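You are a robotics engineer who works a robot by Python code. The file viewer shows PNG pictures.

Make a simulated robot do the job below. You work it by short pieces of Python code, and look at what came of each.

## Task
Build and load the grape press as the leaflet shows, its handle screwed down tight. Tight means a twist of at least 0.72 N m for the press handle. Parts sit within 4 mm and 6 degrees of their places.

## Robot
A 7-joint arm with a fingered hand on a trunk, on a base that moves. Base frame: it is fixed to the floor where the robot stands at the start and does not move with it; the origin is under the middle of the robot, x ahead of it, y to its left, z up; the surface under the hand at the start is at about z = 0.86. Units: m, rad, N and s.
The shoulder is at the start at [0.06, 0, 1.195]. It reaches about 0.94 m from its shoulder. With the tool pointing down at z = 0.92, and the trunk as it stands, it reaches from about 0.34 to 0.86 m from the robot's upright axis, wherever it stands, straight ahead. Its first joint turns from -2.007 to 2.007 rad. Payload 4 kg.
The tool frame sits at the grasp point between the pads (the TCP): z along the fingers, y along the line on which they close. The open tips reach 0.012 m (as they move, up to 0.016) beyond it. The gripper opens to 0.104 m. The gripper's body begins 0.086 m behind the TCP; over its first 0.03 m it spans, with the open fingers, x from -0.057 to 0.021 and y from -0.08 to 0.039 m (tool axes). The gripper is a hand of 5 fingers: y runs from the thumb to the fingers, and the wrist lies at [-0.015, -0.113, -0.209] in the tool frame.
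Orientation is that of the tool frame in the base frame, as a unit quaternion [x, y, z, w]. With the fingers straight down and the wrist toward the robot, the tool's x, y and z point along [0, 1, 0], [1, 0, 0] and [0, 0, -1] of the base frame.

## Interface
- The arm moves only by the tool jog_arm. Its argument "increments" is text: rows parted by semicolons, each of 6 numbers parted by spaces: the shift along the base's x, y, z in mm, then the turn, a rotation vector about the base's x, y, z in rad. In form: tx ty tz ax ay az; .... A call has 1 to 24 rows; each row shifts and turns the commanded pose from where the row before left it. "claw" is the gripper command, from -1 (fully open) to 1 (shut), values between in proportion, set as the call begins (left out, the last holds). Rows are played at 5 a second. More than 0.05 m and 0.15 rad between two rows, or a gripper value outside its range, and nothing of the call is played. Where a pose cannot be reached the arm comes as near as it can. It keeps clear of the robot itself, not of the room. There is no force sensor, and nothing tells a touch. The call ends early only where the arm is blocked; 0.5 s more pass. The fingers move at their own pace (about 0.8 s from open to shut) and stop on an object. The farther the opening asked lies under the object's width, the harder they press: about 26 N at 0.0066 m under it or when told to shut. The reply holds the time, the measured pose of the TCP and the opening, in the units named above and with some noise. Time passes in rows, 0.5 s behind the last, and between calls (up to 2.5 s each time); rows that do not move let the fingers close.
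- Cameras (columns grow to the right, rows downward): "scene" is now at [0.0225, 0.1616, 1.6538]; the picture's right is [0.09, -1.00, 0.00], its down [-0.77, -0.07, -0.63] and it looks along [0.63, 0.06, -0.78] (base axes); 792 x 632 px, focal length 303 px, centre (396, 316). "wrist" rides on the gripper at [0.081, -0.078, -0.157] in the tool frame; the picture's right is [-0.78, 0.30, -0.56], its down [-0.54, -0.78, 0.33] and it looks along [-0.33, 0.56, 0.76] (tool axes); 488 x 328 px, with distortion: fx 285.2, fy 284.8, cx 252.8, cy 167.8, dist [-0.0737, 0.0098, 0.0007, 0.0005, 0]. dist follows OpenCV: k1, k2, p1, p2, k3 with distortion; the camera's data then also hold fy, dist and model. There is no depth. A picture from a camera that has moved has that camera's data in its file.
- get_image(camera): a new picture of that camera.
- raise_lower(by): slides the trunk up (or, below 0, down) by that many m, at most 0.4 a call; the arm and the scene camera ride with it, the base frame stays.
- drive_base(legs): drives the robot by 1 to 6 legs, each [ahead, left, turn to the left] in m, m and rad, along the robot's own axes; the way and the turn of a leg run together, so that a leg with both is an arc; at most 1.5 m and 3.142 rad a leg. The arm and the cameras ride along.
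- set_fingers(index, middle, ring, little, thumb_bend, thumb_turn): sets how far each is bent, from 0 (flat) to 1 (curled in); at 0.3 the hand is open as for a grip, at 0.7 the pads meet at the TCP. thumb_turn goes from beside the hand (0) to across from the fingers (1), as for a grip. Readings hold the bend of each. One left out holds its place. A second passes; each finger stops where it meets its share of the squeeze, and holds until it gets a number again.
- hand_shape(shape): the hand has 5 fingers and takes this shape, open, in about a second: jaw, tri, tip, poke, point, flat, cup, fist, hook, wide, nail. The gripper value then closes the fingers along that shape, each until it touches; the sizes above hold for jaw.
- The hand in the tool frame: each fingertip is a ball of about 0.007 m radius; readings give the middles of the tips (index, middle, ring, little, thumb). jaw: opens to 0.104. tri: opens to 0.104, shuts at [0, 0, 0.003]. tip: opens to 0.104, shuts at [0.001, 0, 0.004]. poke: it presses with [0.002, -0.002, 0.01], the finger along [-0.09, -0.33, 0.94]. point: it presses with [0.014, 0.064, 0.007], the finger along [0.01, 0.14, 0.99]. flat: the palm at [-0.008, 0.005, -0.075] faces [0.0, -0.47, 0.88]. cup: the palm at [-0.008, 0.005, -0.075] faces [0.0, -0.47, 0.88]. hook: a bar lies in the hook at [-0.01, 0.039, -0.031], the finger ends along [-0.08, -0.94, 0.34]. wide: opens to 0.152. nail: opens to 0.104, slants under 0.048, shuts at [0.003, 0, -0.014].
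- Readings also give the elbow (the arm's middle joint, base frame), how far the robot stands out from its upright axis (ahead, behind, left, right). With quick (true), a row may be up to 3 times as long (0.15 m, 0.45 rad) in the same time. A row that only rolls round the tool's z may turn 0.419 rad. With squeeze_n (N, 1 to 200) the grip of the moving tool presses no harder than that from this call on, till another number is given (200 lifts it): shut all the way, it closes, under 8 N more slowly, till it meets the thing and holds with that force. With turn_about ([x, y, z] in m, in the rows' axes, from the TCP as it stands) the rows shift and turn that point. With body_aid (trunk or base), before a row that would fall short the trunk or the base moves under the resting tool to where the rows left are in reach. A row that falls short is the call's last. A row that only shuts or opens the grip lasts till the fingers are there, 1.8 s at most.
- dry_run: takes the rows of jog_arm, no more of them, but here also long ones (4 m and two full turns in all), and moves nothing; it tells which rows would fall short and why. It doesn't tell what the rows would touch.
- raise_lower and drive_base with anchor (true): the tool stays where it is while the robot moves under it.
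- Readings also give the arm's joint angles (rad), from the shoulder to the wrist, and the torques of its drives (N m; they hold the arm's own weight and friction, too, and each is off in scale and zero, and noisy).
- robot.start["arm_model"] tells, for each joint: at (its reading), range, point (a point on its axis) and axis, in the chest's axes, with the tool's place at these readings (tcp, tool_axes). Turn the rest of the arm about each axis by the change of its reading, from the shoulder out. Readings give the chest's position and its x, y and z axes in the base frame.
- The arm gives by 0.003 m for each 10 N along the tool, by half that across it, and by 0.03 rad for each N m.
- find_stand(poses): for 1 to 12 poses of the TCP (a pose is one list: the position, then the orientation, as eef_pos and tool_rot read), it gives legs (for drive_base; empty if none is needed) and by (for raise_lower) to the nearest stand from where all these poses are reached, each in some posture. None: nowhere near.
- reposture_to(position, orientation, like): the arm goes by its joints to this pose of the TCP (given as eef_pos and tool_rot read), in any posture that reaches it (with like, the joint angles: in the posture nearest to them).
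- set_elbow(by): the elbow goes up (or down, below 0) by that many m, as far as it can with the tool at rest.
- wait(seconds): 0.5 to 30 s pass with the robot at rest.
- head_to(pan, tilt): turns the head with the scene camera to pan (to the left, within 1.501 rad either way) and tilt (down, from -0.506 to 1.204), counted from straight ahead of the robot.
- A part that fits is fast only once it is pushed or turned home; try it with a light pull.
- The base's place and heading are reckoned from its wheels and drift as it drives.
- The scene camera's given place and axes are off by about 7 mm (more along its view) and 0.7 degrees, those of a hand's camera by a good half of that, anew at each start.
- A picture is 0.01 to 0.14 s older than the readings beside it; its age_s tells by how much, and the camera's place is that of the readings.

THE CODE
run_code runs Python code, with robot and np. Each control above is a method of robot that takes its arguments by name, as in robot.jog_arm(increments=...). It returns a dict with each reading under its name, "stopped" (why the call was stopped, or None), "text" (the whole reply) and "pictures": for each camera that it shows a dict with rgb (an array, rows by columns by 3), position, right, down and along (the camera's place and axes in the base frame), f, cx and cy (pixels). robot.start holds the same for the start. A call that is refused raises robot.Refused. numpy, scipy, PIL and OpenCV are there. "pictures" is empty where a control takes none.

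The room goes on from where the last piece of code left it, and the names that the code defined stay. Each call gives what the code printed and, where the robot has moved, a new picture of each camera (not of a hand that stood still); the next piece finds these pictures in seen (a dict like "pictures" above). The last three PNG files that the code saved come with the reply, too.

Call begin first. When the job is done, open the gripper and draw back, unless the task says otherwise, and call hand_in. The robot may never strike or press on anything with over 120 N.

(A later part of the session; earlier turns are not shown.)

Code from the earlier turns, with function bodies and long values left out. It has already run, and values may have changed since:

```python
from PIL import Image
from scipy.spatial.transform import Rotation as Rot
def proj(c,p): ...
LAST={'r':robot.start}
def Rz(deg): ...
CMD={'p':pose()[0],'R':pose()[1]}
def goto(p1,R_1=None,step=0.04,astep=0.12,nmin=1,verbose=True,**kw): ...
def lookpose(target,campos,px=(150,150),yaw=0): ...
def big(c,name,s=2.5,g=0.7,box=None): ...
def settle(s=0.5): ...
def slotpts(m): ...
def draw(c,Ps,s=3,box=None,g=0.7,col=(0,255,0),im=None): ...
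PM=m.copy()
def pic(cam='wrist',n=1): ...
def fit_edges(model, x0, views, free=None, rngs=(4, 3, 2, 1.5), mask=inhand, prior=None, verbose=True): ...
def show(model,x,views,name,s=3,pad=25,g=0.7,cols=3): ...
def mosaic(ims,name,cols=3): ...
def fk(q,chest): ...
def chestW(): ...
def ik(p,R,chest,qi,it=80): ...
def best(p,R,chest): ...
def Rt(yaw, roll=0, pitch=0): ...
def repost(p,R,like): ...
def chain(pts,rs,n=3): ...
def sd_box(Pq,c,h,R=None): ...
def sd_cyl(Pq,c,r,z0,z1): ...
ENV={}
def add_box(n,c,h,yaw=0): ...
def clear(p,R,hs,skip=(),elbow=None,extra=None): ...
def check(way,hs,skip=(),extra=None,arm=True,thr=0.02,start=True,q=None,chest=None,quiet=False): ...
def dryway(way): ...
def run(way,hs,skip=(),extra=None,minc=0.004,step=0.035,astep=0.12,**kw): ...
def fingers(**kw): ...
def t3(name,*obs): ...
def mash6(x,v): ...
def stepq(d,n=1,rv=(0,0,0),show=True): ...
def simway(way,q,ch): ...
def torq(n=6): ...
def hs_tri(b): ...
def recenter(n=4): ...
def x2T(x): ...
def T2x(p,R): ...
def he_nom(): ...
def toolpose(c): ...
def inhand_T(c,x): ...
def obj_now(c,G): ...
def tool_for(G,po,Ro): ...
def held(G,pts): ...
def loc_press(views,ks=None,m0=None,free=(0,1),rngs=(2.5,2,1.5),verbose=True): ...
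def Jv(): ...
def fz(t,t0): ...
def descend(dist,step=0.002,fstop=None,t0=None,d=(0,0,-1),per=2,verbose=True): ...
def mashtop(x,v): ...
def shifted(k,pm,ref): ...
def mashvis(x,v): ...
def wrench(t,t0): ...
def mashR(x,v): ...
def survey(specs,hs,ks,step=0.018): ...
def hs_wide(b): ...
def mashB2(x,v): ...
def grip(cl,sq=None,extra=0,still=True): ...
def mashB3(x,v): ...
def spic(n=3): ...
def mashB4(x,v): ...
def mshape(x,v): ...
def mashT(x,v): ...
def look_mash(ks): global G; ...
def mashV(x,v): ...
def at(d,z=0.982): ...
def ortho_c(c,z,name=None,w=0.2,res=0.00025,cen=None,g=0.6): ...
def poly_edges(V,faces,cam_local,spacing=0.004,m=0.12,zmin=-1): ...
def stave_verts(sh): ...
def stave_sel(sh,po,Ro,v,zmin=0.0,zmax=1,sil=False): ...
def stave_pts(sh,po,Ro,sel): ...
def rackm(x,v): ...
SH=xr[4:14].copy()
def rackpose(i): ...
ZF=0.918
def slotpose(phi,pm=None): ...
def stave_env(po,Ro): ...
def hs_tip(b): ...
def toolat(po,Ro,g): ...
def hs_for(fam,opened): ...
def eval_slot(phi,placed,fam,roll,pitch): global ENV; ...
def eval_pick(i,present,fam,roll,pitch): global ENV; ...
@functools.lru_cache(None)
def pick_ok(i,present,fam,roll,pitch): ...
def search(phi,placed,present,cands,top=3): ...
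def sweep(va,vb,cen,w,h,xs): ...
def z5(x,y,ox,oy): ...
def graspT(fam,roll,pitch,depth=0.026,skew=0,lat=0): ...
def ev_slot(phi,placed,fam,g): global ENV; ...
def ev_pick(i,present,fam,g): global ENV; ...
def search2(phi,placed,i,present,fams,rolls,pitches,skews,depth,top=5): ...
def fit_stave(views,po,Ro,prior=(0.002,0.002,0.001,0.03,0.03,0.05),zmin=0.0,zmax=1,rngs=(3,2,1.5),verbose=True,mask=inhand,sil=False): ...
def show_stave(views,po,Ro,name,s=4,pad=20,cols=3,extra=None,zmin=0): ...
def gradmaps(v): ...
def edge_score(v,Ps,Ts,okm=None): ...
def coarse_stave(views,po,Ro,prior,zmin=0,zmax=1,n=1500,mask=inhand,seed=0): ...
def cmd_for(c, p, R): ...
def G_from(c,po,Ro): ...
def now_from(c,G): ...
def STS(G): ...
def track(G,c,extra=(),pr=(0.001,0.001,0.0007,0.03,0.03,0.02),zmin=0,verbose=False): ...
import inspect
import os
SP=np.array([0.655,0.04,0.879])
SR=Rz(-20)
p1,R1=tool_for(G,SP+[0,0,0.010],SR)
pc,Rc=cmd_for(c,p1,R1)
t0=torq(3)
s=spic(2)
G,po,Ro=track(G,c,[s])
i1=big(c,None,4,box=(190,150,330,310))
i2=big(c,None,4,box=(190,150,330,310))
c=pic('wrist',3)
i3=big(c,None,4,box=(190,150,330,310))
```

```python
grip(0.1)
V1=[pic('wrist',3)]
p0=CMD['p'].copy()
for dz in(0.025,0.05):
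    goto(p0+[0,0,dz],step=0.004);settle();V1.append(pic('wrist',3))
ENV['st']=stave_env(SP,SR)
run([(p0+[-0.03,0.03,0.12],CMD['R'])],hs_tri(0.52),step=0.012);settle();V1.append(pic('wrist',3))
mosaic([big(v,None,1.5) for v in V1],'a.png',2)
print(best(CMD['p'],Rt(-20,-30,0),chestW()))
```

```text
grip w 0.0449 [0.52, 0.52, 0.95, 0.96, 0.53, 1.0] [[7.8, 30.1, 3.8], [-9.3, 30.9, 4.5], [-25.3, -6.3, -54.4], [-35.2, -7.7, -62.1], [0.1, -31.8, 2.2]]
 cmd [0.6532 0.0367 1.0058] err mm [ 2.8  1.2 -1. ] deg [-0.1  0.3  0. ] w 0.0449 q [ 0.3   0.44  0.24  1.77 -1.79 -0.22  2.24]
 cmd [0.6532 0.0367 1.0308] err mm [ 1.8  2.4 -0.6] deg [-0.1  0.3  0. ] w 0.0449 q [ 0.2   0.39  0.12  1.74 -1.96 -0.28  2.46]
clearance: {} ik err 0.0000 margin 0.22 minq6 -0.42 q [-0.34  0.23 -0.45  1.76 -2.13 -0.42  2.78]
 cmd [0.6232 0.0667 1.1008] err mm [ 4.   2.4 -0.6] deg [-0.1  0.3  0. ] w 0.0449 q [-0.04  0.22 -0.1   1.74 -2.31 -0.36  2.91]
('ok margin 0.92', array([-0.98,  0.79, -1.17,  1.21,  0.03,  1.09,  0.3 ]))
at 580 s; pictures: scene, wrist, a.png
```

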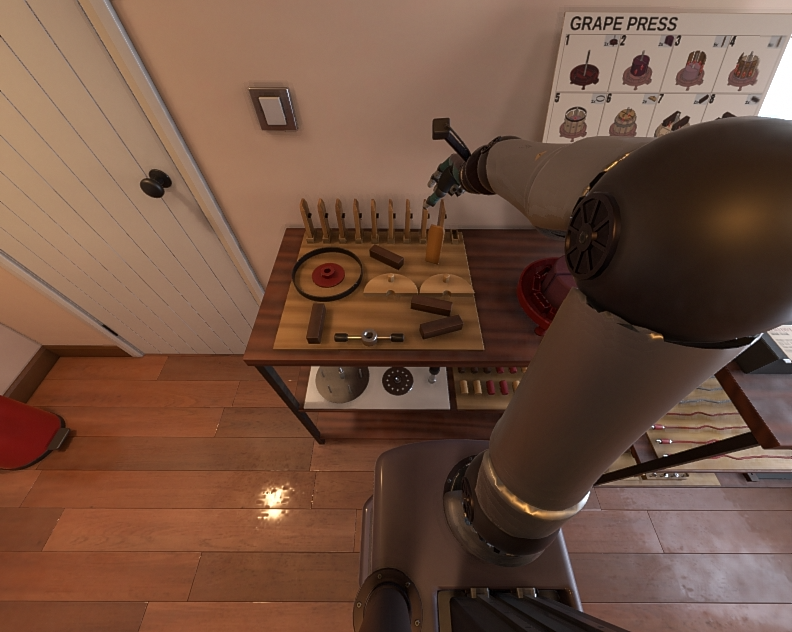

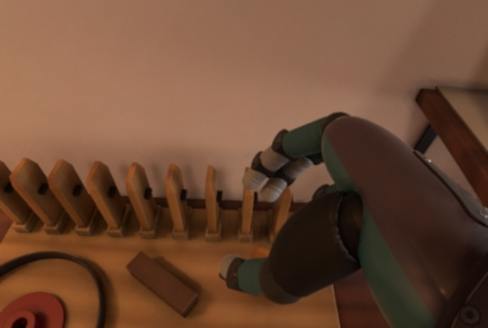

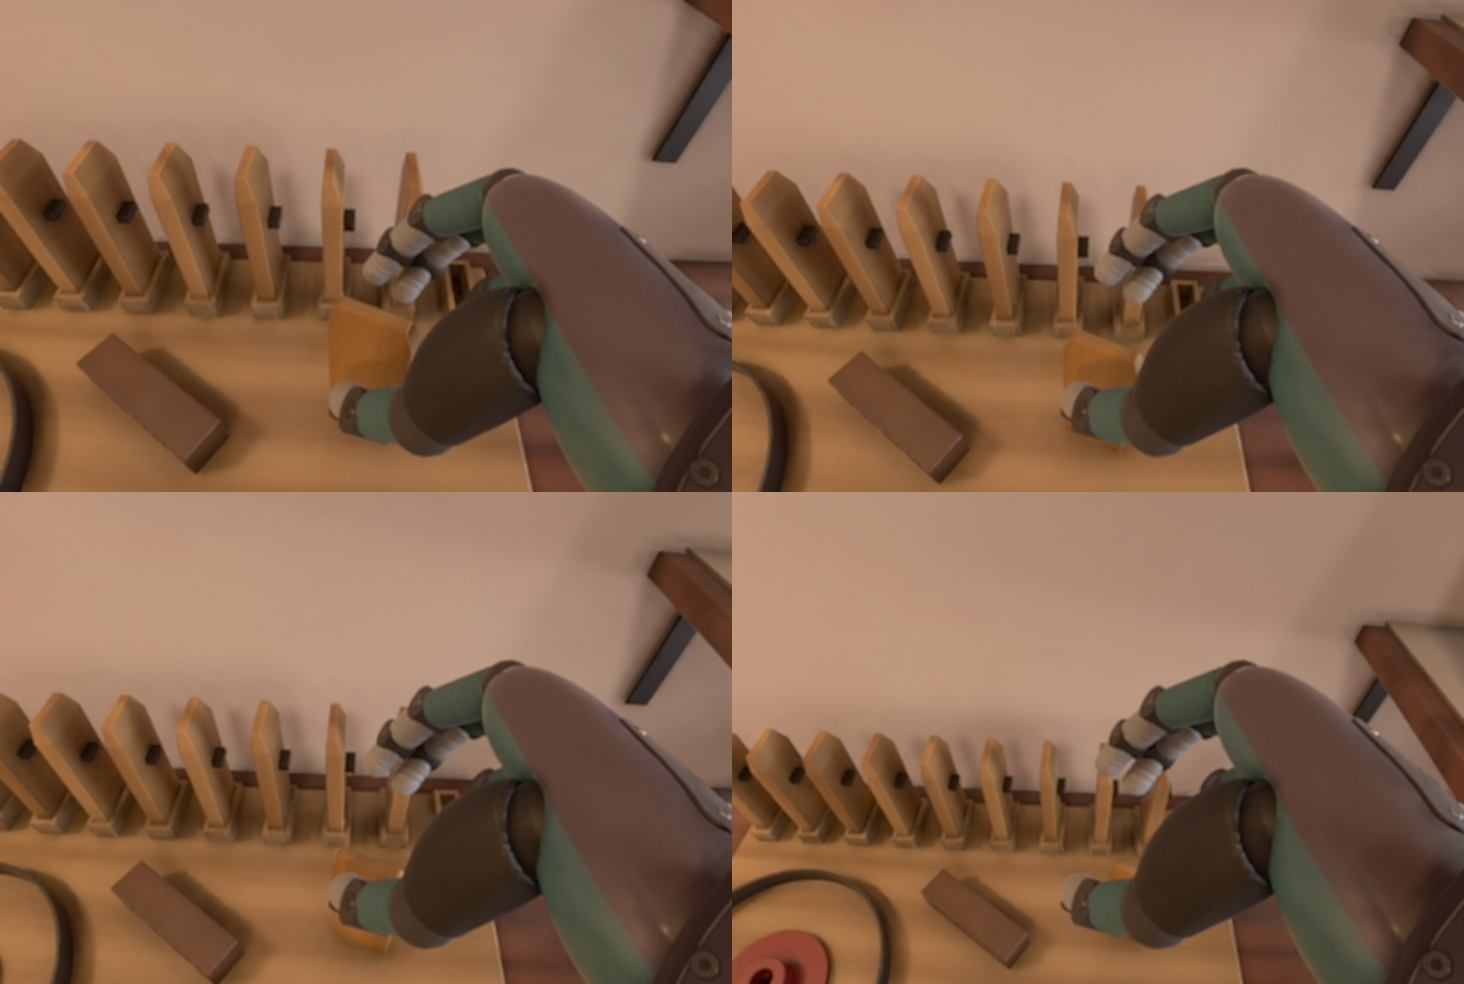

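```python
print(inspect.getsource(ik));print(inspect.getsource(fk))
def check_joint(q0,q1,hs,extra=None,skip=(),thr=0.06):
    ch=chestW();worst={};ps=[]
    for s_ in np.linspace(0,1,25):
        qq=np.array(q0)*(1-s_)+np.array(q1)*s_;p,R,pts,axs=fk(qq,ch);ps.append(p)
        for n,(d,l) in clear(p,R,hs,skip,pts[3],extra).items():
            if d<worst.get(n,(9,))[0]: worst[n]=(d,l,s_)
    ps=np.array(ps);print('joint path',{n:(round(float(d)*1000),str(l),round(k,2)) for n,(d,l,k) in sorted(worst.items(),key=lambda t:t[1][0]) if d<thr},'tcp box',ps.min(0),ps.max(0))
    return min(v[0] for v in worst.values())
def qnow(): return np.array(LAST['r']['joint angles'])
pt=np.array([0.62,0.07,1.12]);Rg=Rt(-20,-30,0)
q1,e,m=ik(pt,Rg,chestW(),[-0.3,0.3,-0.1,1.6,-0.8,0.8,0.8],it=6);print(q1,e,m)
check_joint(qnow(),q1,hs_tri(0.52))
```

```text
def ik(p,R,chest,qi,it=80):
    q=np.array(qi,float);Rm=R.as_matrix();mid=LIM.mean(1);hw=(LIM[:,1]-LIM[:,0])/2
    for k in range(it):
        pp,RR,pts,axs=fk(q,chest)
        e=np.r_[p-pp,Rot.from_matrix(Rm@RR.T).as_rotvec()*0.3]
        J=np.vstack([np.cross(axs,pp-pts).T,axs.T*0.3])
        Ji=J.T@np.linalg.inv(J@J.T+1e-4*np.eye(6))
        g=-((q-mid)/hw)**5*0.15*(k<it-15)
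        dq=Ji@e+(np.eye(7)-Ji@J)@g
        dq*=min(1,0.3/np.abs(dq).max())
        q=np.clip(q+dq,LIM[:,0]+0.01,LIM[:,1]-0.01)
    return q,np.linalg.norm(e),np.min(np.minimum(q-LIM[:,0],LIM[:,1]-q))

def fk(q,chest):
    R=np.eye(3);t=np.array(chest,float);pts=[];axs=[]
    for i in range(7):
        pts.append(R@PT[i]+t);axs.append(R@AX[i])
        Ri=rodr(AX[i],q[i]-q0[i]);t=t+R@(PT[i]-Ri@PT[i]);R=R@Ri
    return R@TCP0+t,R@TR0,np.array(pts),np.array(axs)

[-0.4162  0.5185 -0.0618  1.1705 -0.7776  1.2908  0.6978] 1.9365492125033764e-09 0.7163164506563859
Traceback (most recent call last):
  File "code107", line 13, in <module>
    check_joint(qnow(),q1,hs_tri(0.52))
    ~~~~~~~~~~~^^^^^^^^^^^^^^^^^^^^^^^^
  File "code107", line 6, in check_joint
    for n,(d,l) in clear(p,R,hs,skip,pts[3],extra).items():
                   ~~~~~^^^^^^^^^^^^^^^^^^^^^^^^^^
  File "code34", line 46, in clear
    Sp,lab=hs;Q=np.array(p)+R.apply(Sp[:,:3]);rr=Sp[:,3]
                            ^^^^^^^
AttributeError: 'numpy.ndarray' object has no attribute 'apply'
at 580 s; pictures: none, as the robot has not moved
```

```python
def check_joint(qa,qb,hs,extra=None,skip=(),thr=0.06):
    ch=chestW();worst={};ps=[]
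    for s_ in np.linspace(0,1,25):
        qq=np.array(qa)*(1-s_)+np.array(qb)*s_;p,R,pts,axs=fk(qq,ch);ps.append(p)
        for n,(d,l) in clear(p,Rot.from_matrix(R),hs,skip,pts[3],extra).items():
            if d<worst.get(n,(9,))[0]: worst[n]=(d,l,s_)
    ps=np.array(ps);print('joint path',{n:(round(float(d)*1000),str(l),round(k,2)) for n,(d,l,k) in sorted(worst.items(),key=lambda t:t[1][0]) if d<thr},'tcp box',ps.min(0),ps.max(0))
    return min(v[0] for v in worst.values())
d=check_joint(qnow(),q1,hs_tri(0.52))
print(d)
```

```text
joint path {'wall': (49, 'index', np.float64(0.5))} tcp box [0.62   0.0192 1.1024] [0.7349 0.07   1.1983]
0.0490562004880526
at 580 s; pictures: none, as the robot has not moved
```

```python
pt=np.array([0.56,0.10,1.13])
q1,e,m=ik(pt,Rg,chestW(),[-0.3,0.3,-0.1,1.6,-0.8,0.8,0.8],it=6);print(q1,e,m)
d=check_joint(qnow(),q1,hs_tri(0.52),thr=0.1)
assert d>0.05
repost(pt,Rg,q1)
V2=[]
for cp,yaw in (([0.52,0.14,1.07],-20),):
    p,R=lookpose(SP+[0,0,0.06],cp,px=(140,170),yaw=yaw);print(p,np.degrees((Rg.inv()*R).as_rotvec()));check([(p,R)],hs_tri(0.52))
settle();c=pic('wrist',3);big(c,'w.png')
```

```text
[-0.5062  0.3884 -0.0331  1.3284 -0.8057  1.3539  0.7998] 1.7205086220668708e-09 0.65319167612042
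joint path {'wall': (73, 'index', np.float64(0.42)), 'st': (94, 'middle', np.float64(0.0))} tcp box [0.56   0.0495 1.1024] [0.7117 0.1    1.2001]
repost cmd [0.56 0.1  1.13] err mm [0.7 0.2 0. ] deg [0.  0.1 0.2] w 0.0448 q [-0.5   0.38 -0.03  1.34 -0.81  1.35  0.8 ]
[ 0.6023 -0.011   0.9798] [-24.6643  18.325   10.7574]
clearance: {} ik err 0.0000 margin 0.63 minq6 0.58 q [-0.52  0.42 -0.36  1.98 -1.81  0.58  2.18]
at 583 s; pictures: scene, wrist, w.png
```

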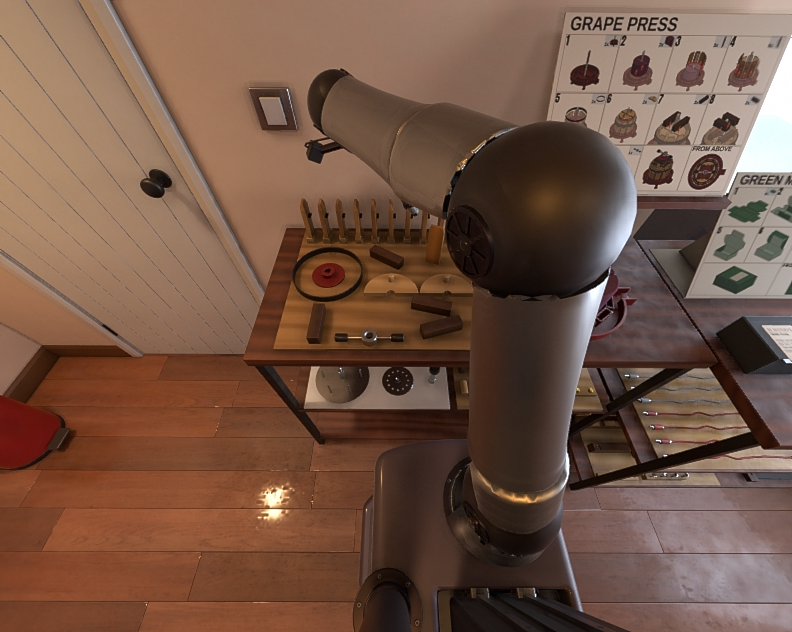

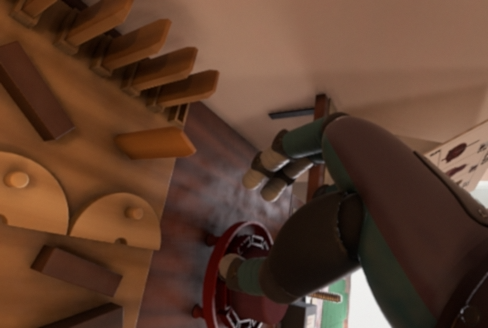

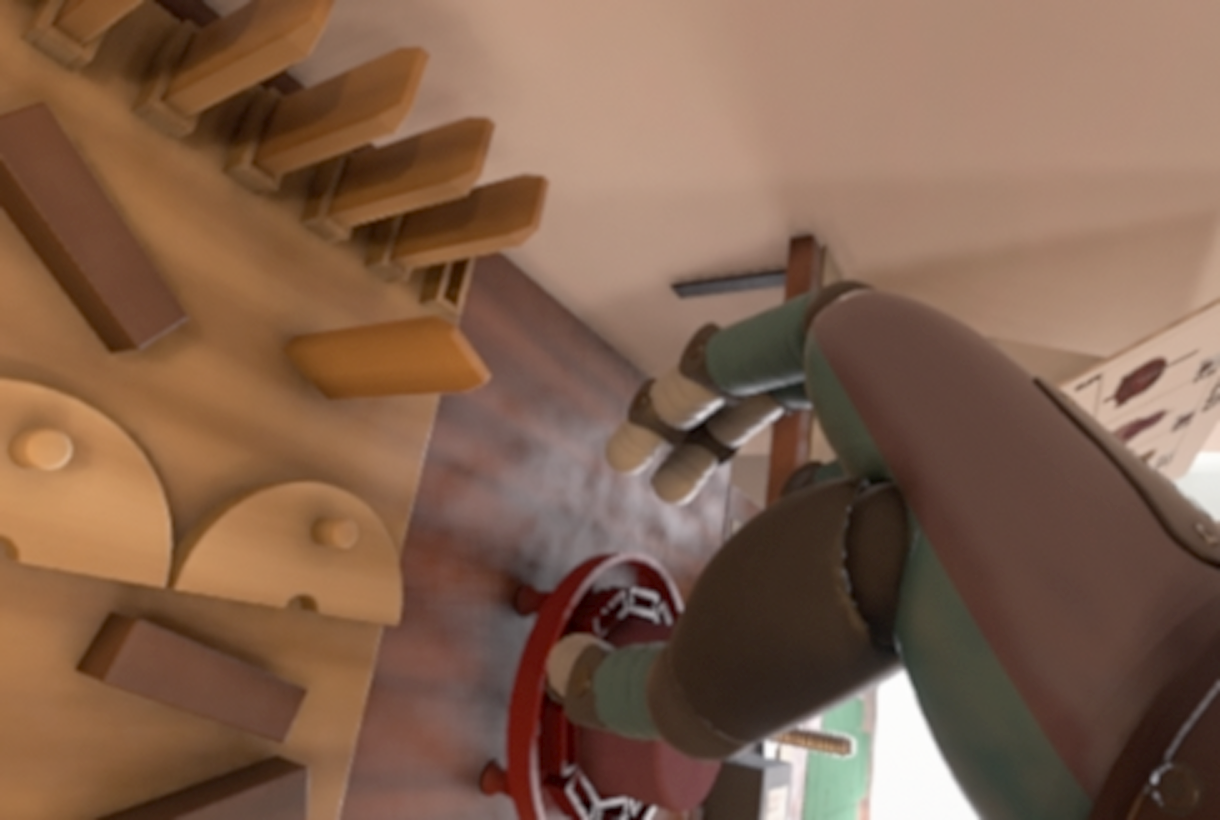

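```python
V2=[c]
pg,Rg=toolat(SP,SR,graspT(0,-30,0,0.024))
for d in ([-0.05,0.0,0.05],[0,-0.03,0.05],[0,0,0.04]):
    run([(pg+d,Rg)],hs_tri(0.52),step=0.012);settle();V2.append(pic('wrist',4))
po,Ro=coarse_stave(V2[1:],SP+[0.001,0.001,0],Rz(-21.5),(0.002,0.002,0.0007,0.003,0.003,0.03))
po,Ro,_,_=fit_stave(V2[1:],po,Ro,prior=(0.001,0.001,0.001,0.005,0.005,0.02))
print(po,np.degrees(Ro.as_rotvec()))
ims=show_stave(V2[1:],po,Ro,None,s=5)
ims2=[]
for v in V2[1:]:
    uv=proj(v,stave_pts(SH,po,Ro,stave_sel(SH,po,Ro,v))[0]);box=(int(uv[:,0].min()-20),int(uv[:,1].min()-20),int(uv[:,0].max()+20),int(uv[:,1].max()+20));ims2.append(big(v,None,5,box=box))
mosaic(ims+ims2,'a.png',3)
```

```text
clearance: {'st': (18, 'index', 0)} ik err 0.0000 margin 0.66 minq6 1.05 q [-0.43  0.52 -0.14  1.45 -0.82  1.05  0.87]
 cmd [0.6056 0.0416 1.026 ] err mm [-0.1  0.7 -0.2] deg [ 0.1 -0.   0. ] w 0.0448 q [-0.4   0.52 -0.09  1.45 -0.85  1.06  0.88]
clearance: {'st': (14, 'index', 0)} ik err 0.0000 margin 0.83 minq6 1.04 q [-0.32  0.63 -0.11  1.28 -0.8   1.04  0.77]
 cmd [0.6556 0.0116 1.026 ] err mm [ 0.1  0.6 -1.3] deg [ 0.2 -0.   0. ] w 0.0448 q [-0.31  0.62 -0.09  1.28 -0.81  1.04  0.77]
clearance: {} ik err 0.0000 margin 0.93 minq6 1.04 q [-0.37  0.66 -0.1   1.25 -0.81  1.07  0.81]
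 cmd [0.6556 0.0416 1.016 ] err mm [-1.3  0.4  0.2] deg [ 0.1 -0.   0.1] w 0.0448 q [-0.36  0.65 -0.09  1.26 -0.81  1.07  0.82]
coarse dgrasp [ 3.  -0.1  0.6] drot [ 0.1  0.1 -1. ] dbottom [2.8 0.1 0.6] score 187.3 vs 43.2
stave dgrasp mm [-0.1  0.8  0.1] drot deg [ 1.2  0.4 -0.3] dbottom [-0.8  2.8  0.1] [(82, 0.25), (85, 0.25), (88, 0.5)]
[0.658  0.0439 0.8797] [  1.1569   0.7955 -22.778 ]
at 590 s; pictures: scene, wrist
```

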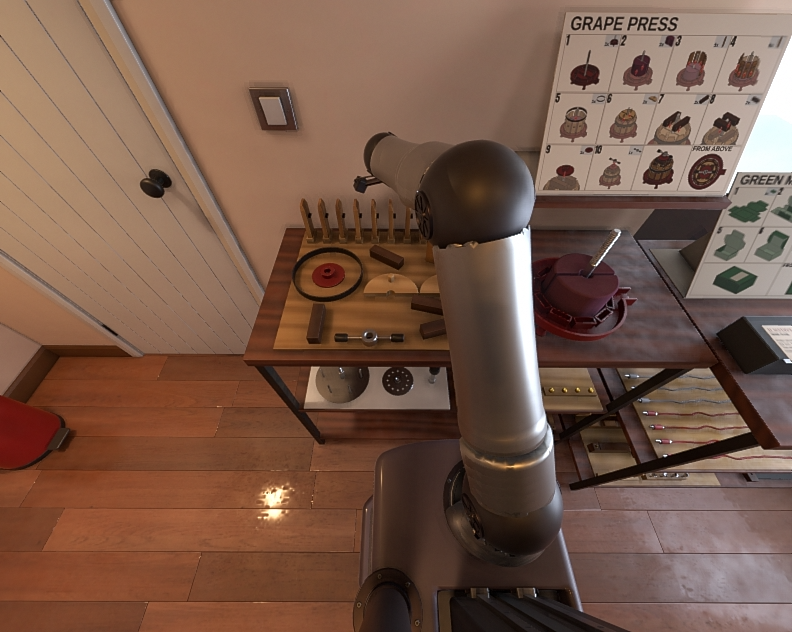

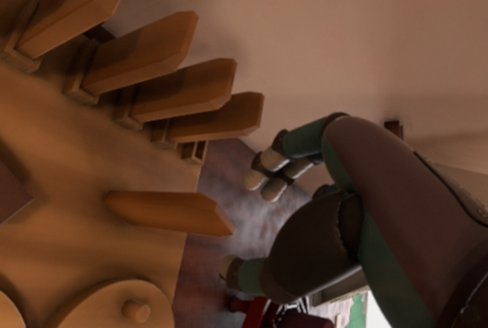

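```python
print([i.shape for i in ims+ims2],os.getcwd())
mosaic([ims[1],ims2[1],ims[2],ims2[2]],'b.png',2)
```

```text
[(420, 810, 3), (445, 880, 3), (425, 855, 3), (420, 810, 3), (445, 880, 3), (425, 855, 3)] /workdir/runs/start0
at 590 s; pictures: b.png
```

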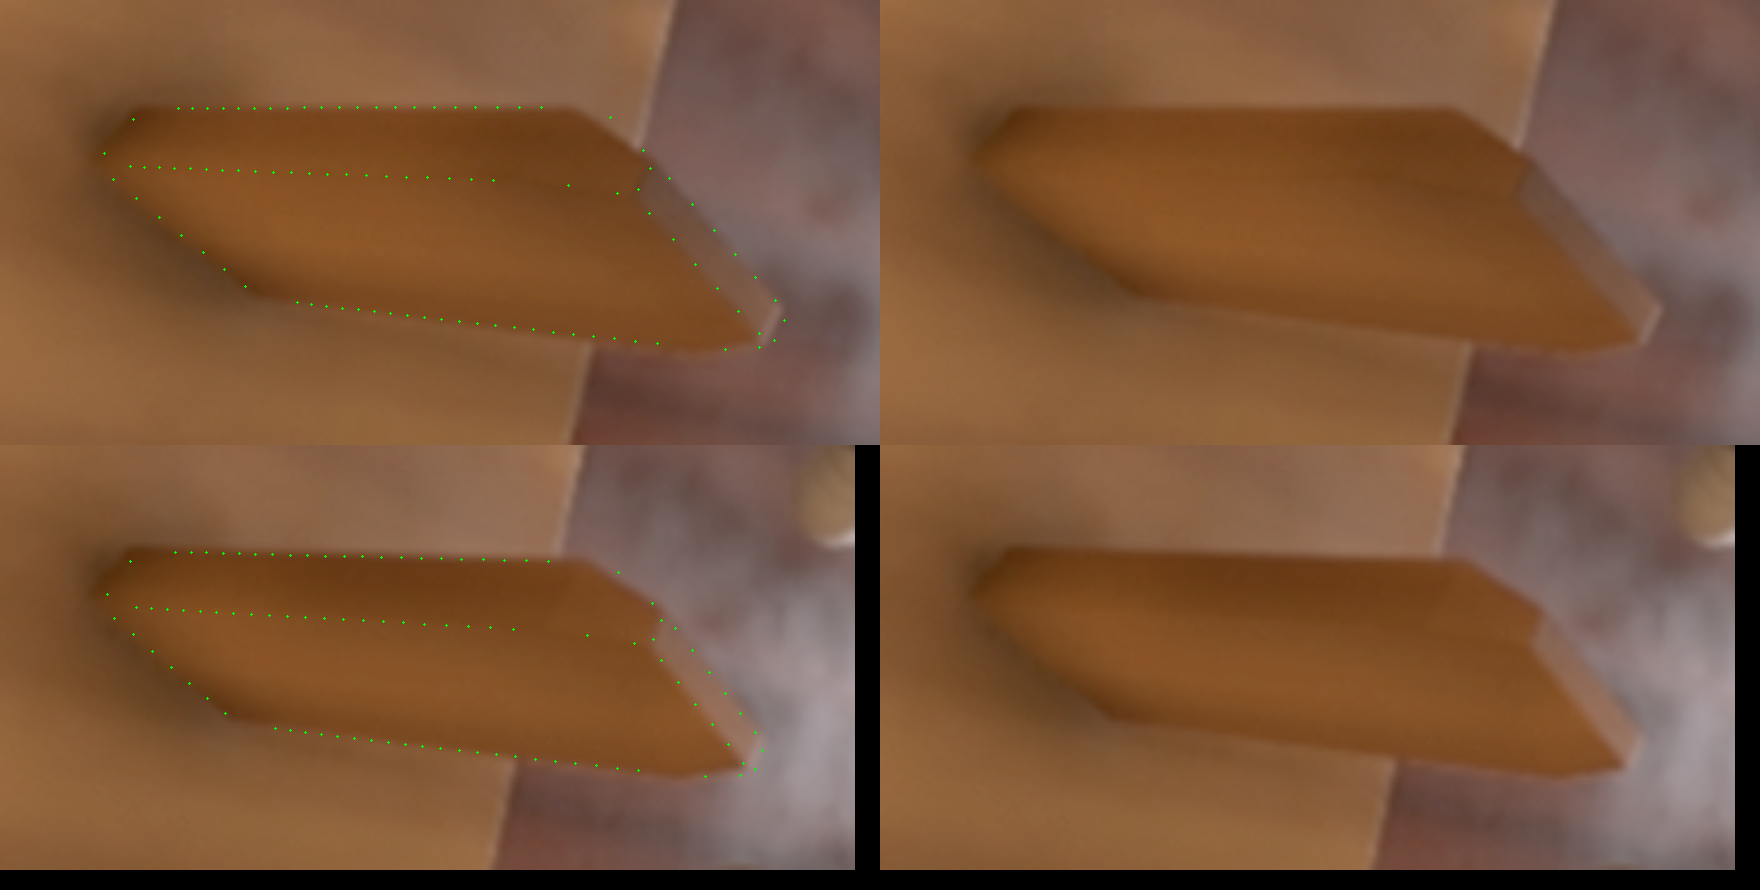

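```python
vs=V2[1:]+V1[:1]
x0=np.r_[0.658,0.0425,np.radians(-22.8),SH[:6],np.zeros(3*len(vs))]
sels={id(v):stave_sel(SH,po,Ro,v,sil=False) for v in vs};idx={id(v):k for k,v in enumerate(vs)}
def model(x,v):
    sh=np.r_[x[3:9],SH[6:]];k=idx[id(v)]
    return stave_pts(sh,np.r_[x[:2],0.879]+x[9+3*k:12+3*k],Rot.from_rotvec([0,0,x[2]]),sels[id(v)])
pr=[0.003,0.003,0.05,0.001,0.001,0.003,0.002,0.002,0.003]+[0.0005]*(3*len(vs))
x=fit_edges(model,x0,vs,rngs=(3,2,1.5,1.2),prior=pr)
print(np.round(x[3:9]*1000,1),np.round(x[9:]*1000,1))
show(model,x,vs,'a.png',s=5,cols=2)
```

```text
fit [ 0.6584  0.0426 -0.4122  0.0127  0.0371  0.1032  0.1199  0.0064  0.0318 -0.0001  0.0005 -0.0001 -0.0002  0.0005 -0.0003  0.0004  0.0007 -0.0004
 -0.0001 -0.0016 -0.0002] med px [0.21, 0.14, 0.25, 0.22] [80, 84, 85, 32]
[ 12.7  37.1 103.2 119.9   6.4  31.8] [-0.1  0.5 -0.1 -0.2  0.5 -0.3  0.4  0.7 -0.4 -0.1 -1.6 -0.2]
at 590 s; pictures: a.png
```

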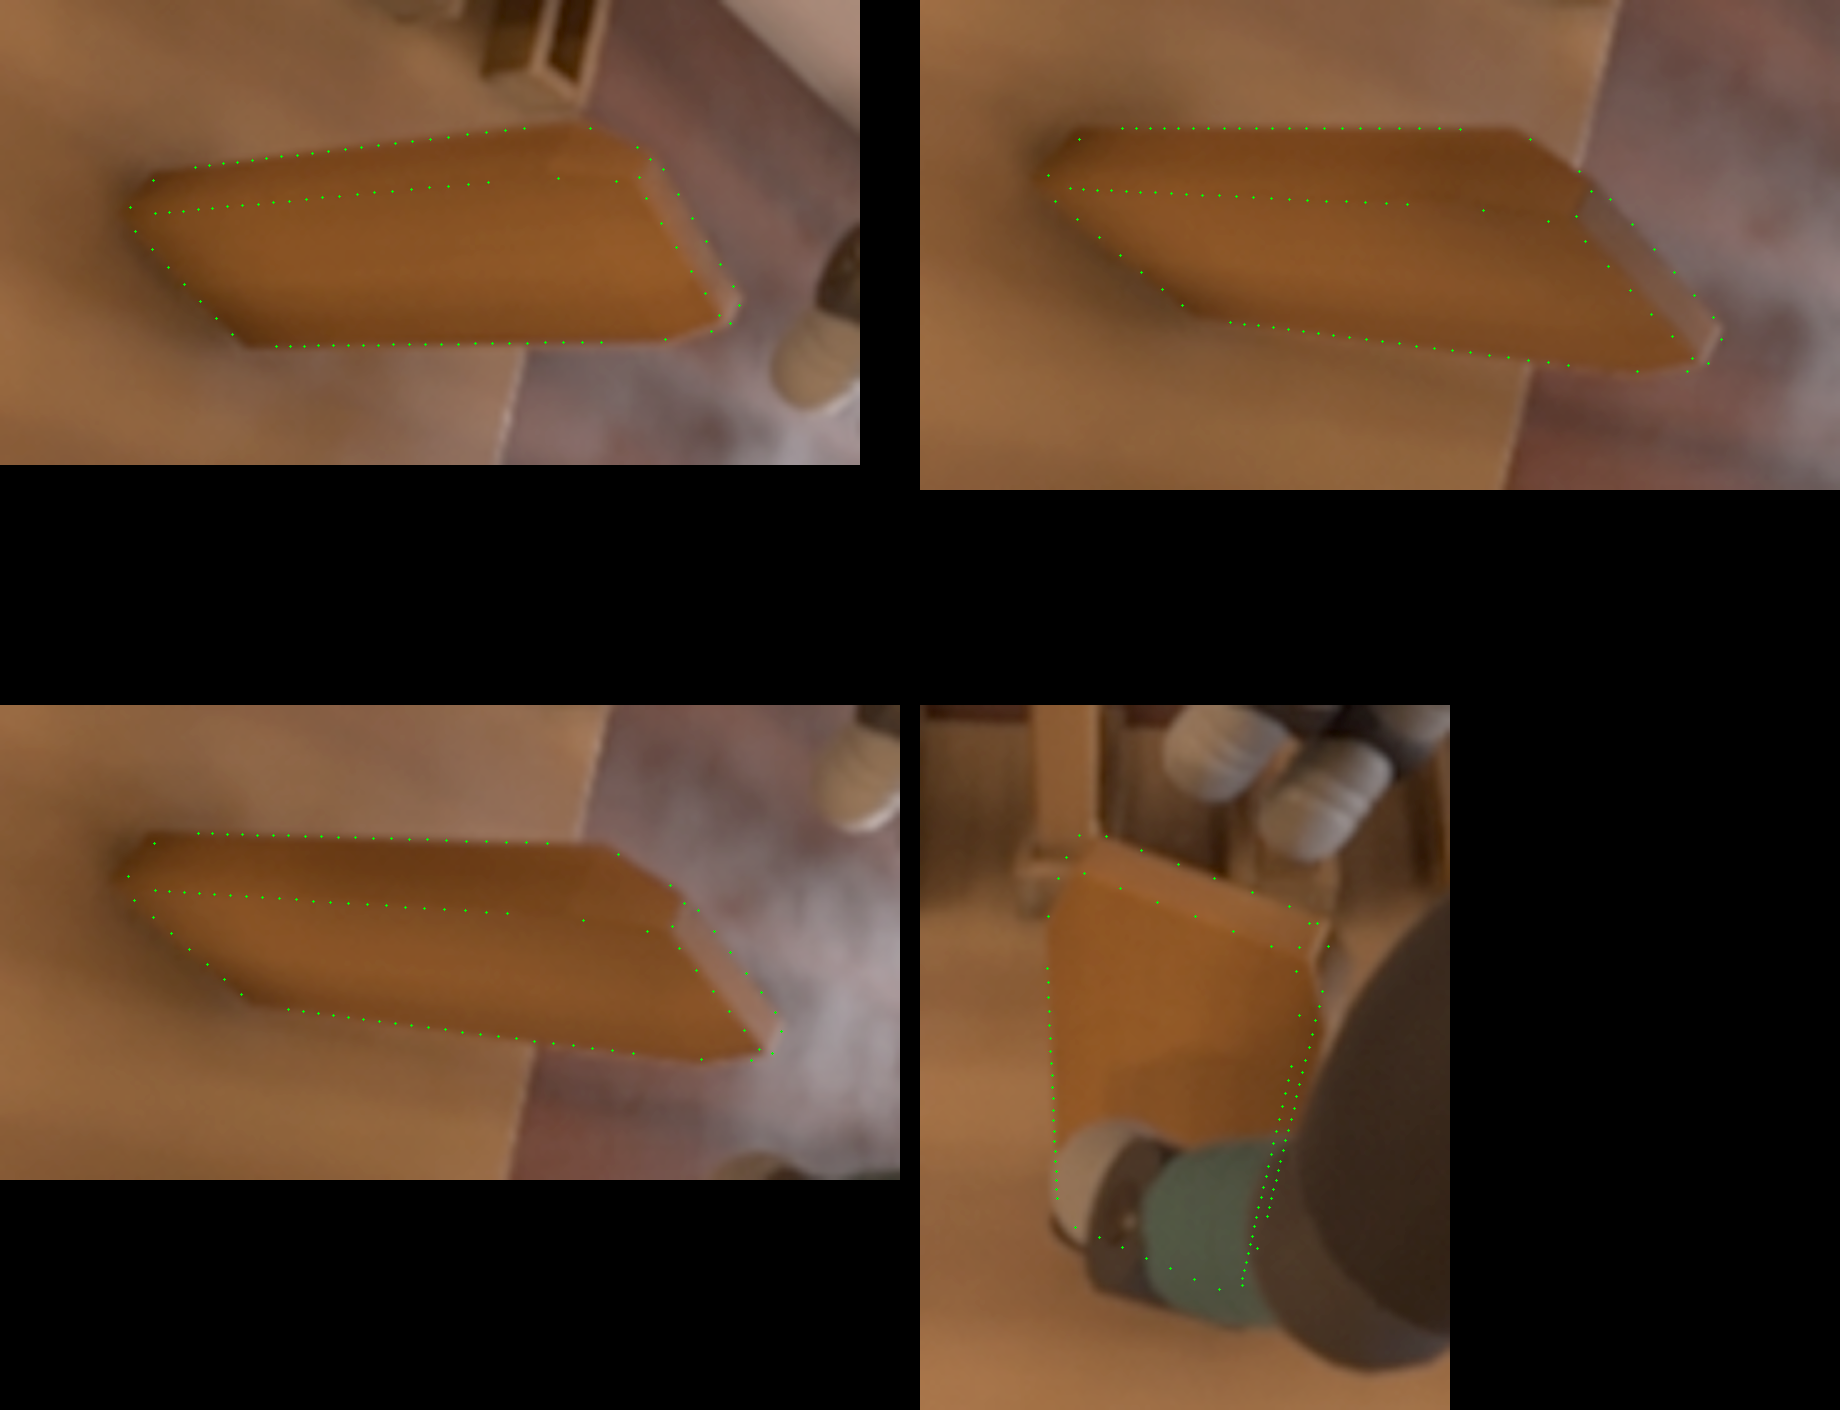

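```python
SH=np.r_[0.0122,0.038,0.104,0.1195,0.006,0.0308,SH[6:]]
c=V2[-1]
po,Ro,_,_=fit_stave([c],np.array([0.6586,0.0431,0.879]),Rz(-23.3),prior=(0.0007,0.0007,0.0003,0.001,0.001,0.01))
print(po,np.degrees(Ro.as_rotvec()))
SP2,SR2=po.copy(),Rz(np.degrees(Ro.as_rotvec()[2]))
ENV['st']=stave_env(SP2,SR2)
pg,Rg=toolat(SP2,SR2,graspT(0,-30,0,0.024))
pc,_=cmd_for(c,pg,Rg)
goto(pc+[0,0,0.04],Rg,step=0.003,astep=0.02,claw=0.3)
goto(pc,Rg,step=0.004);settle()
grip(0.6)
c=pic('wrist',3)
po,Ro,_,_=fit_stave([c],SP2,SR2,prior=(0.0007,0.0007,0.0005,0.001,0.001,0.01))
G0=G_from(c,po,Ro);print('grasp point in tool',G0[0]+G0[1].apply([0,0,0.094]))
ims=show_stave([c],po,Ro,'a.png',s=5)
```

```text
stave dgrasp mm [0.2 0.3 0. ] drot deg [ 0.   0.  -0.1] dbottom [0.1 0.3 0. ] [(88, 0.25)]
[0.6587 0.0434 0.879 ] [  0.0015   0.0468 -23.4211]
 cmd [0.6592 0.044  1.0156] err mm [-0.3  1.4 -0. ] deg [0.  0.2 0. ] w 0.0363 q [-0.37  0.69 -0.1   1.2  -0.8   1.14  0.83]
 cmd [0.6592 0.044  0.9756] err mm [-0.3  0.5 -1.7] deg [0.  0.2 0. ] w 0.0369 q [-0.38  0.74 -0.12  1.25 -0.81  1.07  0.91]
grip w 0.0199 [0.62, 0.62, 0.95, 0.96, 0.63, 1.0] [[7.6, 16.6, 3.7], [-8.9, 17.3, 2.6], [-25.0, -7.1, -55.5], [-35.2, -7.7, -62.1], [0.1, -19.4, 2.4]]
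stave dgrasp mm [-0.4  0.2 -0.4] drot deg [0.  0.  0.1] dbottom [-0.4  0.2 -0.4] [(71, 0.25)]
grasp point in tool [ 0.001  -0.0003  0.002 ]
at 597 s; pictures: scene, wrist, a.png
```

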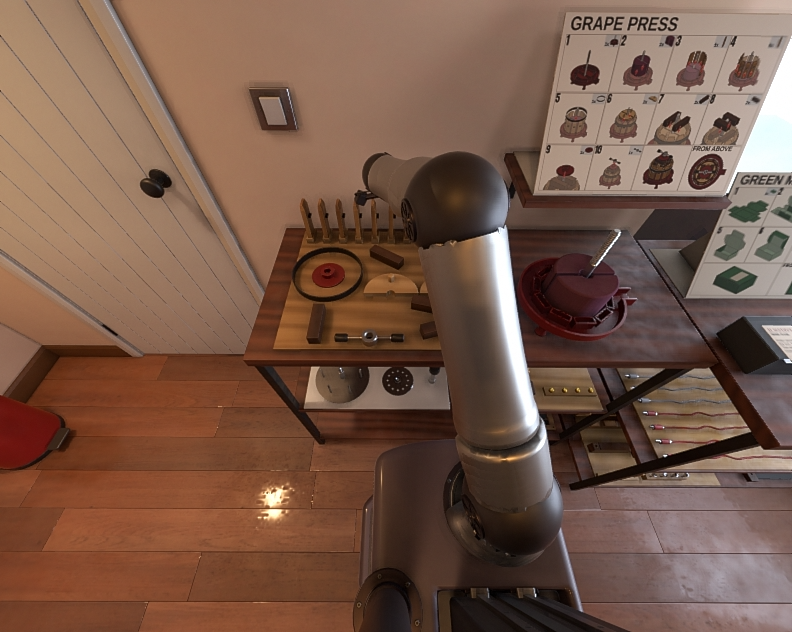

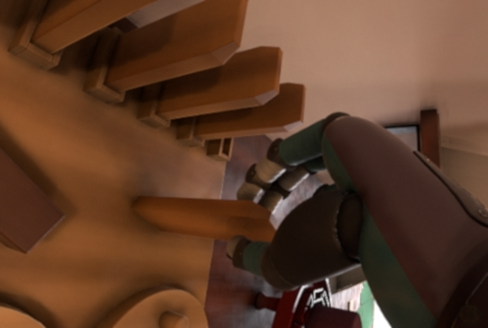

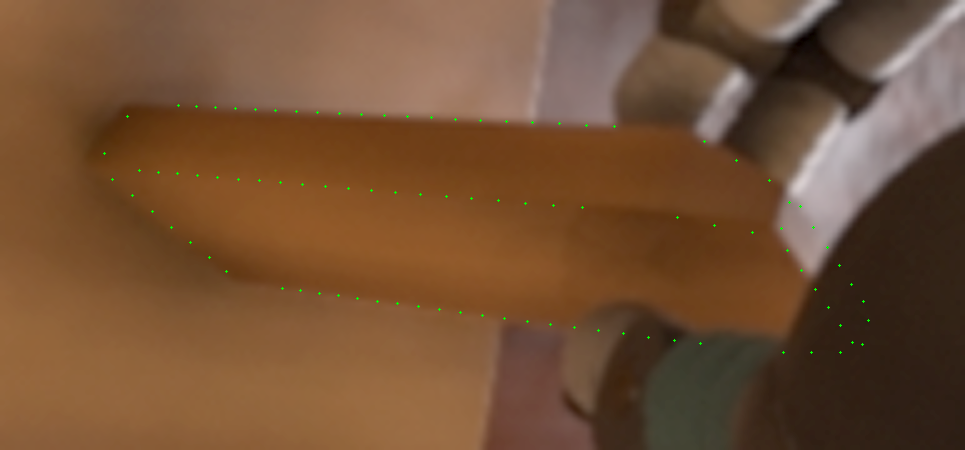

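```python
G=G0
grip(1,6)
c=pic('wrist',3);G,po,Ro=track(G,c)
goto(CMD['p']+[0,0,0.008],step=0.002)
c=pic('wrist',3);G,po,Ro=track(G,c);ims=show_stave([c],po,Ro,None,s=5)
for k in range(3):
    settle(4);c=pic('wrist',3);G,po,Ro=track(G,c)
ims+=show_stave([c],po,Ro,None,s=5);mosaic(ims,'a.png',1)
```

```text
grip w 0.0105 [0.66, 0.67, 1.0, 1.0, 0.66, 1.0] [[9.9, 11.1, 3.8], [-9.9, 11.8, 3.2], [-25.5, -5.5, -63.9], [-36.9, -6.2, -69.0], [0.1, -12.0, 2.9]]
coarse dgrasp [-0.4  0.4 -0.2] drot [ 1.5 -0.1 -0.6] dbottom [-0.3  2.9 -0.2] score 64.5 vs 61.8
  t 599.0 foot in tool [48.5 -0.7 83.4] rot vs grasp [0.5 0.3 0.3] [[9.9, 11.1, 3.8], [-9.9, 11.8, 3.2], [0.1, -12.0, 2.9]]
 cmd [0.6592 0.044  0.9836] err mm [ 0.7  0.9 -1.2] deg [0.  0.2 0. ] w 0.0104 q [-0.38  0.73 -0.11  1.24 -0.81  1.08  0.89]
coarse dgrasp [ 0.1  0.6 -0.4] drot [ 1.9  0.8 -0.6] dbottom [-1.1  3.8 -0.3] score 69.9 vs 60.5
  t 600.4 foot in tool [49.1 -2.9 83.7] rot vs grasp [ 0.8  1.7 -0.4] [[9.9, 11.1, 3.8], [-9.9, 11.8, 3.2], [0.1, -12.0, 2.9]]
coarse dgrasp [ 0.   0.4 -0. ] drot [ 1.2 -0.2 -0.4] dbottom [0.4 2.4 0. ] score 69.2 vs 65.1
  t 604.4 foot in tool [49.2 -2.9 83.9] rot vs grasp [ 0.9  1.8 -0.6] [[9.9, 11.1, 3.8], [-9.9, 11.8, 3.2], [0.1, -12.0, 2.9]]
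coarse dgrasp [ 0.1  0.2 -0.4] drot [ 0.7 -0.7 -0.5] dbottom [ 1.3  1.4 -0.4] score 65.7 vs 59.8
  t 608.4 foot in tool [48.9 -1.7 84.6] rot vs grasp [ 0.9  1.3 -1.3] [[9.5, 11.9, 4.9], [-9.9, 11.8, 3.2], [1.1, -12.2, 2.1]]
coarse dgrasp [-0.   0.1 -0.3] drot [1.3 0.5 0.8] dbottom [-0.9  2.3 -0.2] score 68.1 vs 62.8
  t 612.4 foot in tool [48.7 -2.9 85.2] rot vs grasp [ 1.   2.1 -0.2] [[9.0, 11.1, 4.4], [-9.9, 11.8, 3.2], [0.0, -12.3, 2.0]]
at 612 s; pictures: scene, wrist, a.png
```

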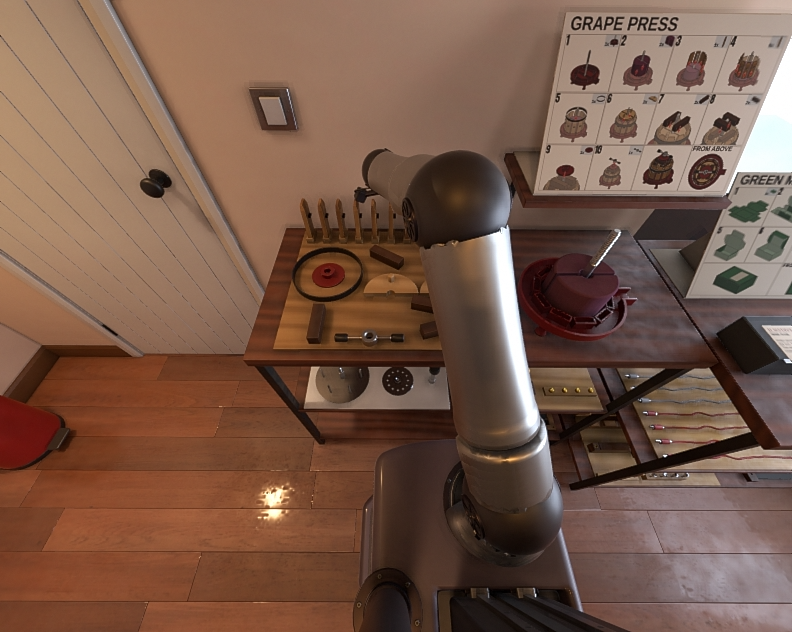

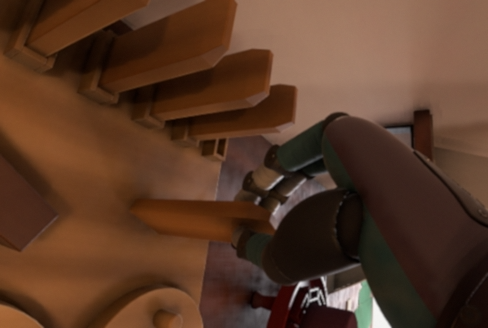

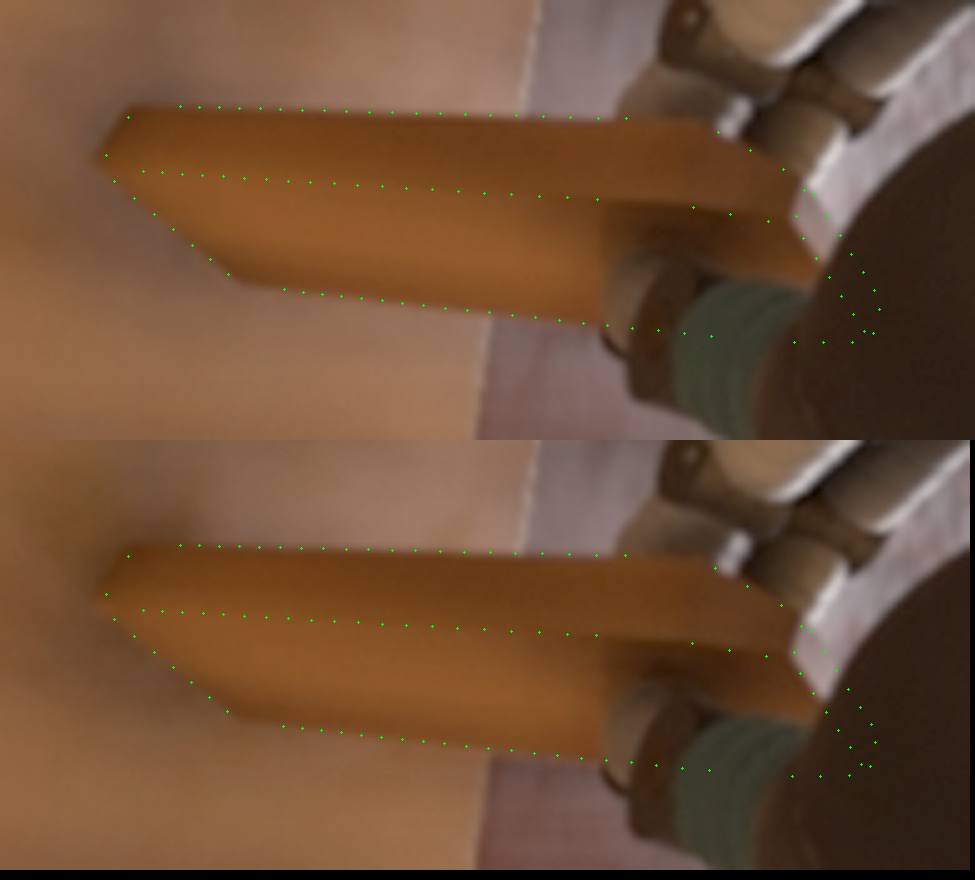

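```python
del ENV['st']
def over(phi,dz,dr=0,dt=0,pm=None):
    po,Ro=slotpose(phi,pm);return po+Ro.apply([dr,dt,0])+[0,0,dz+PM[2]-ZF],Ro
pa,Ra=tool_for(G,np.array([0.58,-0.06,0.975]),Rz(20))
way=[(CMD['p']+[0,0,0.07],CMD['R']),(pa,Ra),tool_for(G,*over(36,0.02,0.004,0.07)),tool_for(G,*over(36,0.012,0.003,0.0)),tool_for(G,*over(36,-0.0187))]
[print(o) for o in simway([(CMD['p'],CMD['R'])]+way,qnow(),chestW())[0]]
check(way,hs_tri(0.66),extra=STS(G),thr=0.04);print(dryway(way))
```

```text
[0] amp 0.8 mg 0.81 q6min 1.10 e 0.000 q [-0.36  0.67 -0.1   1.13 -0.77  1.2   0.76]
[1] amp 1.8 mg 0.46 q6min 0.37 e 0.000 q [ 0.11  0.14  0.08  1.82 -0.45  0.37 -0.22]
[2] amp 2.5 mg 0.41 q6min 0.31 e 0.000 q [ 0.83  0.11  0.36  1.93  0.82  0.48 -1.9 ]
[3] amp 1.6 mg 0.45 q6min 0.48 e 0.000 q [ 0.84  0.29  0.33  1.74  0.75  0.51 -1.91]
[4] amp 0.9 mg 0.62 q6min 0.45 e 0.000 q [ 0.88  0.34  0.37  1.79  0.83  0.45 -2.03]
clearance: {'parts': (-25, 'held', 0), 'pan': (-19, 'held', 4), 'mash': (4, 'held', 4), 'table': (6, 'held', 0), 'ledge': (11, 'middle', 3), 'rod': (24, 'wrist', 4), 'rack7': (27, 'index', 0), 'leaflet': (32, 'little', 3), 'rack8': (37, 'middle', 0)} ik err 0.0000 margin 0.41 minq6 0.31 q [ 0.91  0.34  0.4   1.79  0.81  0.44 -2.01]
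every row is in reach
at 612 s; pictures: scene, wrist
```

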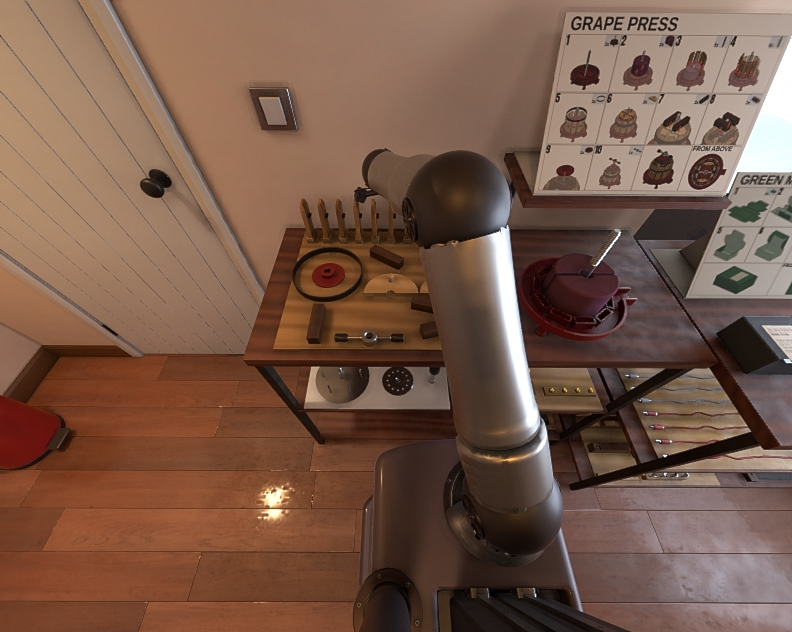

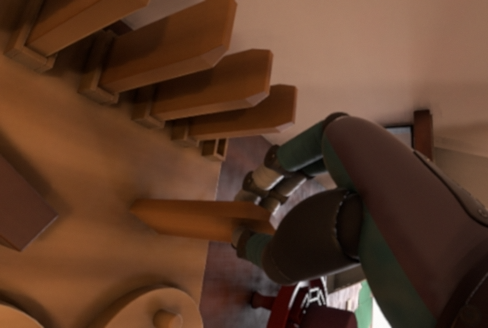

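```python
run(way[:1],hs_tri(0.66),step=0.012)
run(way[1:3],hs_tri(0.66),extra=STS(G),step=0.012,astep=0.06)
settle();c=pic('wrist',4);G,po,Ro=track(G,c)
a=draw(c,slotpts(PM)[0],3);a=draw(c,stave_pts(SH,po,Ro,stave_sel(SH,po,Ro,c))[0],3,im=a,col=(255,255,0));Image.fromarray(a).save('a.png')
```

```text
clearance: {} ik err 0.0000 margin 0.81 minq6 1.08 q [-0.38  0.67 -0.12  1.13 -0.76  1.19  0.76]
 cmd [0.6592 0.044  1.0536] err mm [-0.1  1.  -1.1] deg [0.1 0.1 0.1] w 0.0105 q [-0.37  0.66 -0.1   1.14 -0.77  1.2   0.76]
clearance: {'pan': (20, 'held', 1)} ik err 0.0000 margin 0.41 minq6 0.31 q [ 0.82  0.11  0.35  1.93  0.82  0.48 -1.9 ]
 cmd [ 0.5213 -0.1678  1.0548] err mm [-2.3  1.   0.4] deg [0.  0.2 0.1] w 0.0105 q [ 0.77  0.1   0.3   1.94  0.83  0.49 -1.91]
coarse dgrasp [-0.6  0.7 -1. ] drot [ 0.8  1.9 -1. ] dbottom [-3.7  1.9 -1. ] score 73.7 vs 64.1
  t 620.0 foot in tool [51.7 -4.8 83.9] rot vs grasp [ 2.5  2.9 -2.4] [[9.0, 11.1, 4.4], [-9.4, 11.6, 2.8], [0.5, -11.6, 1.9]]
at 620 s; pictures: scene, wrist, a.png
```

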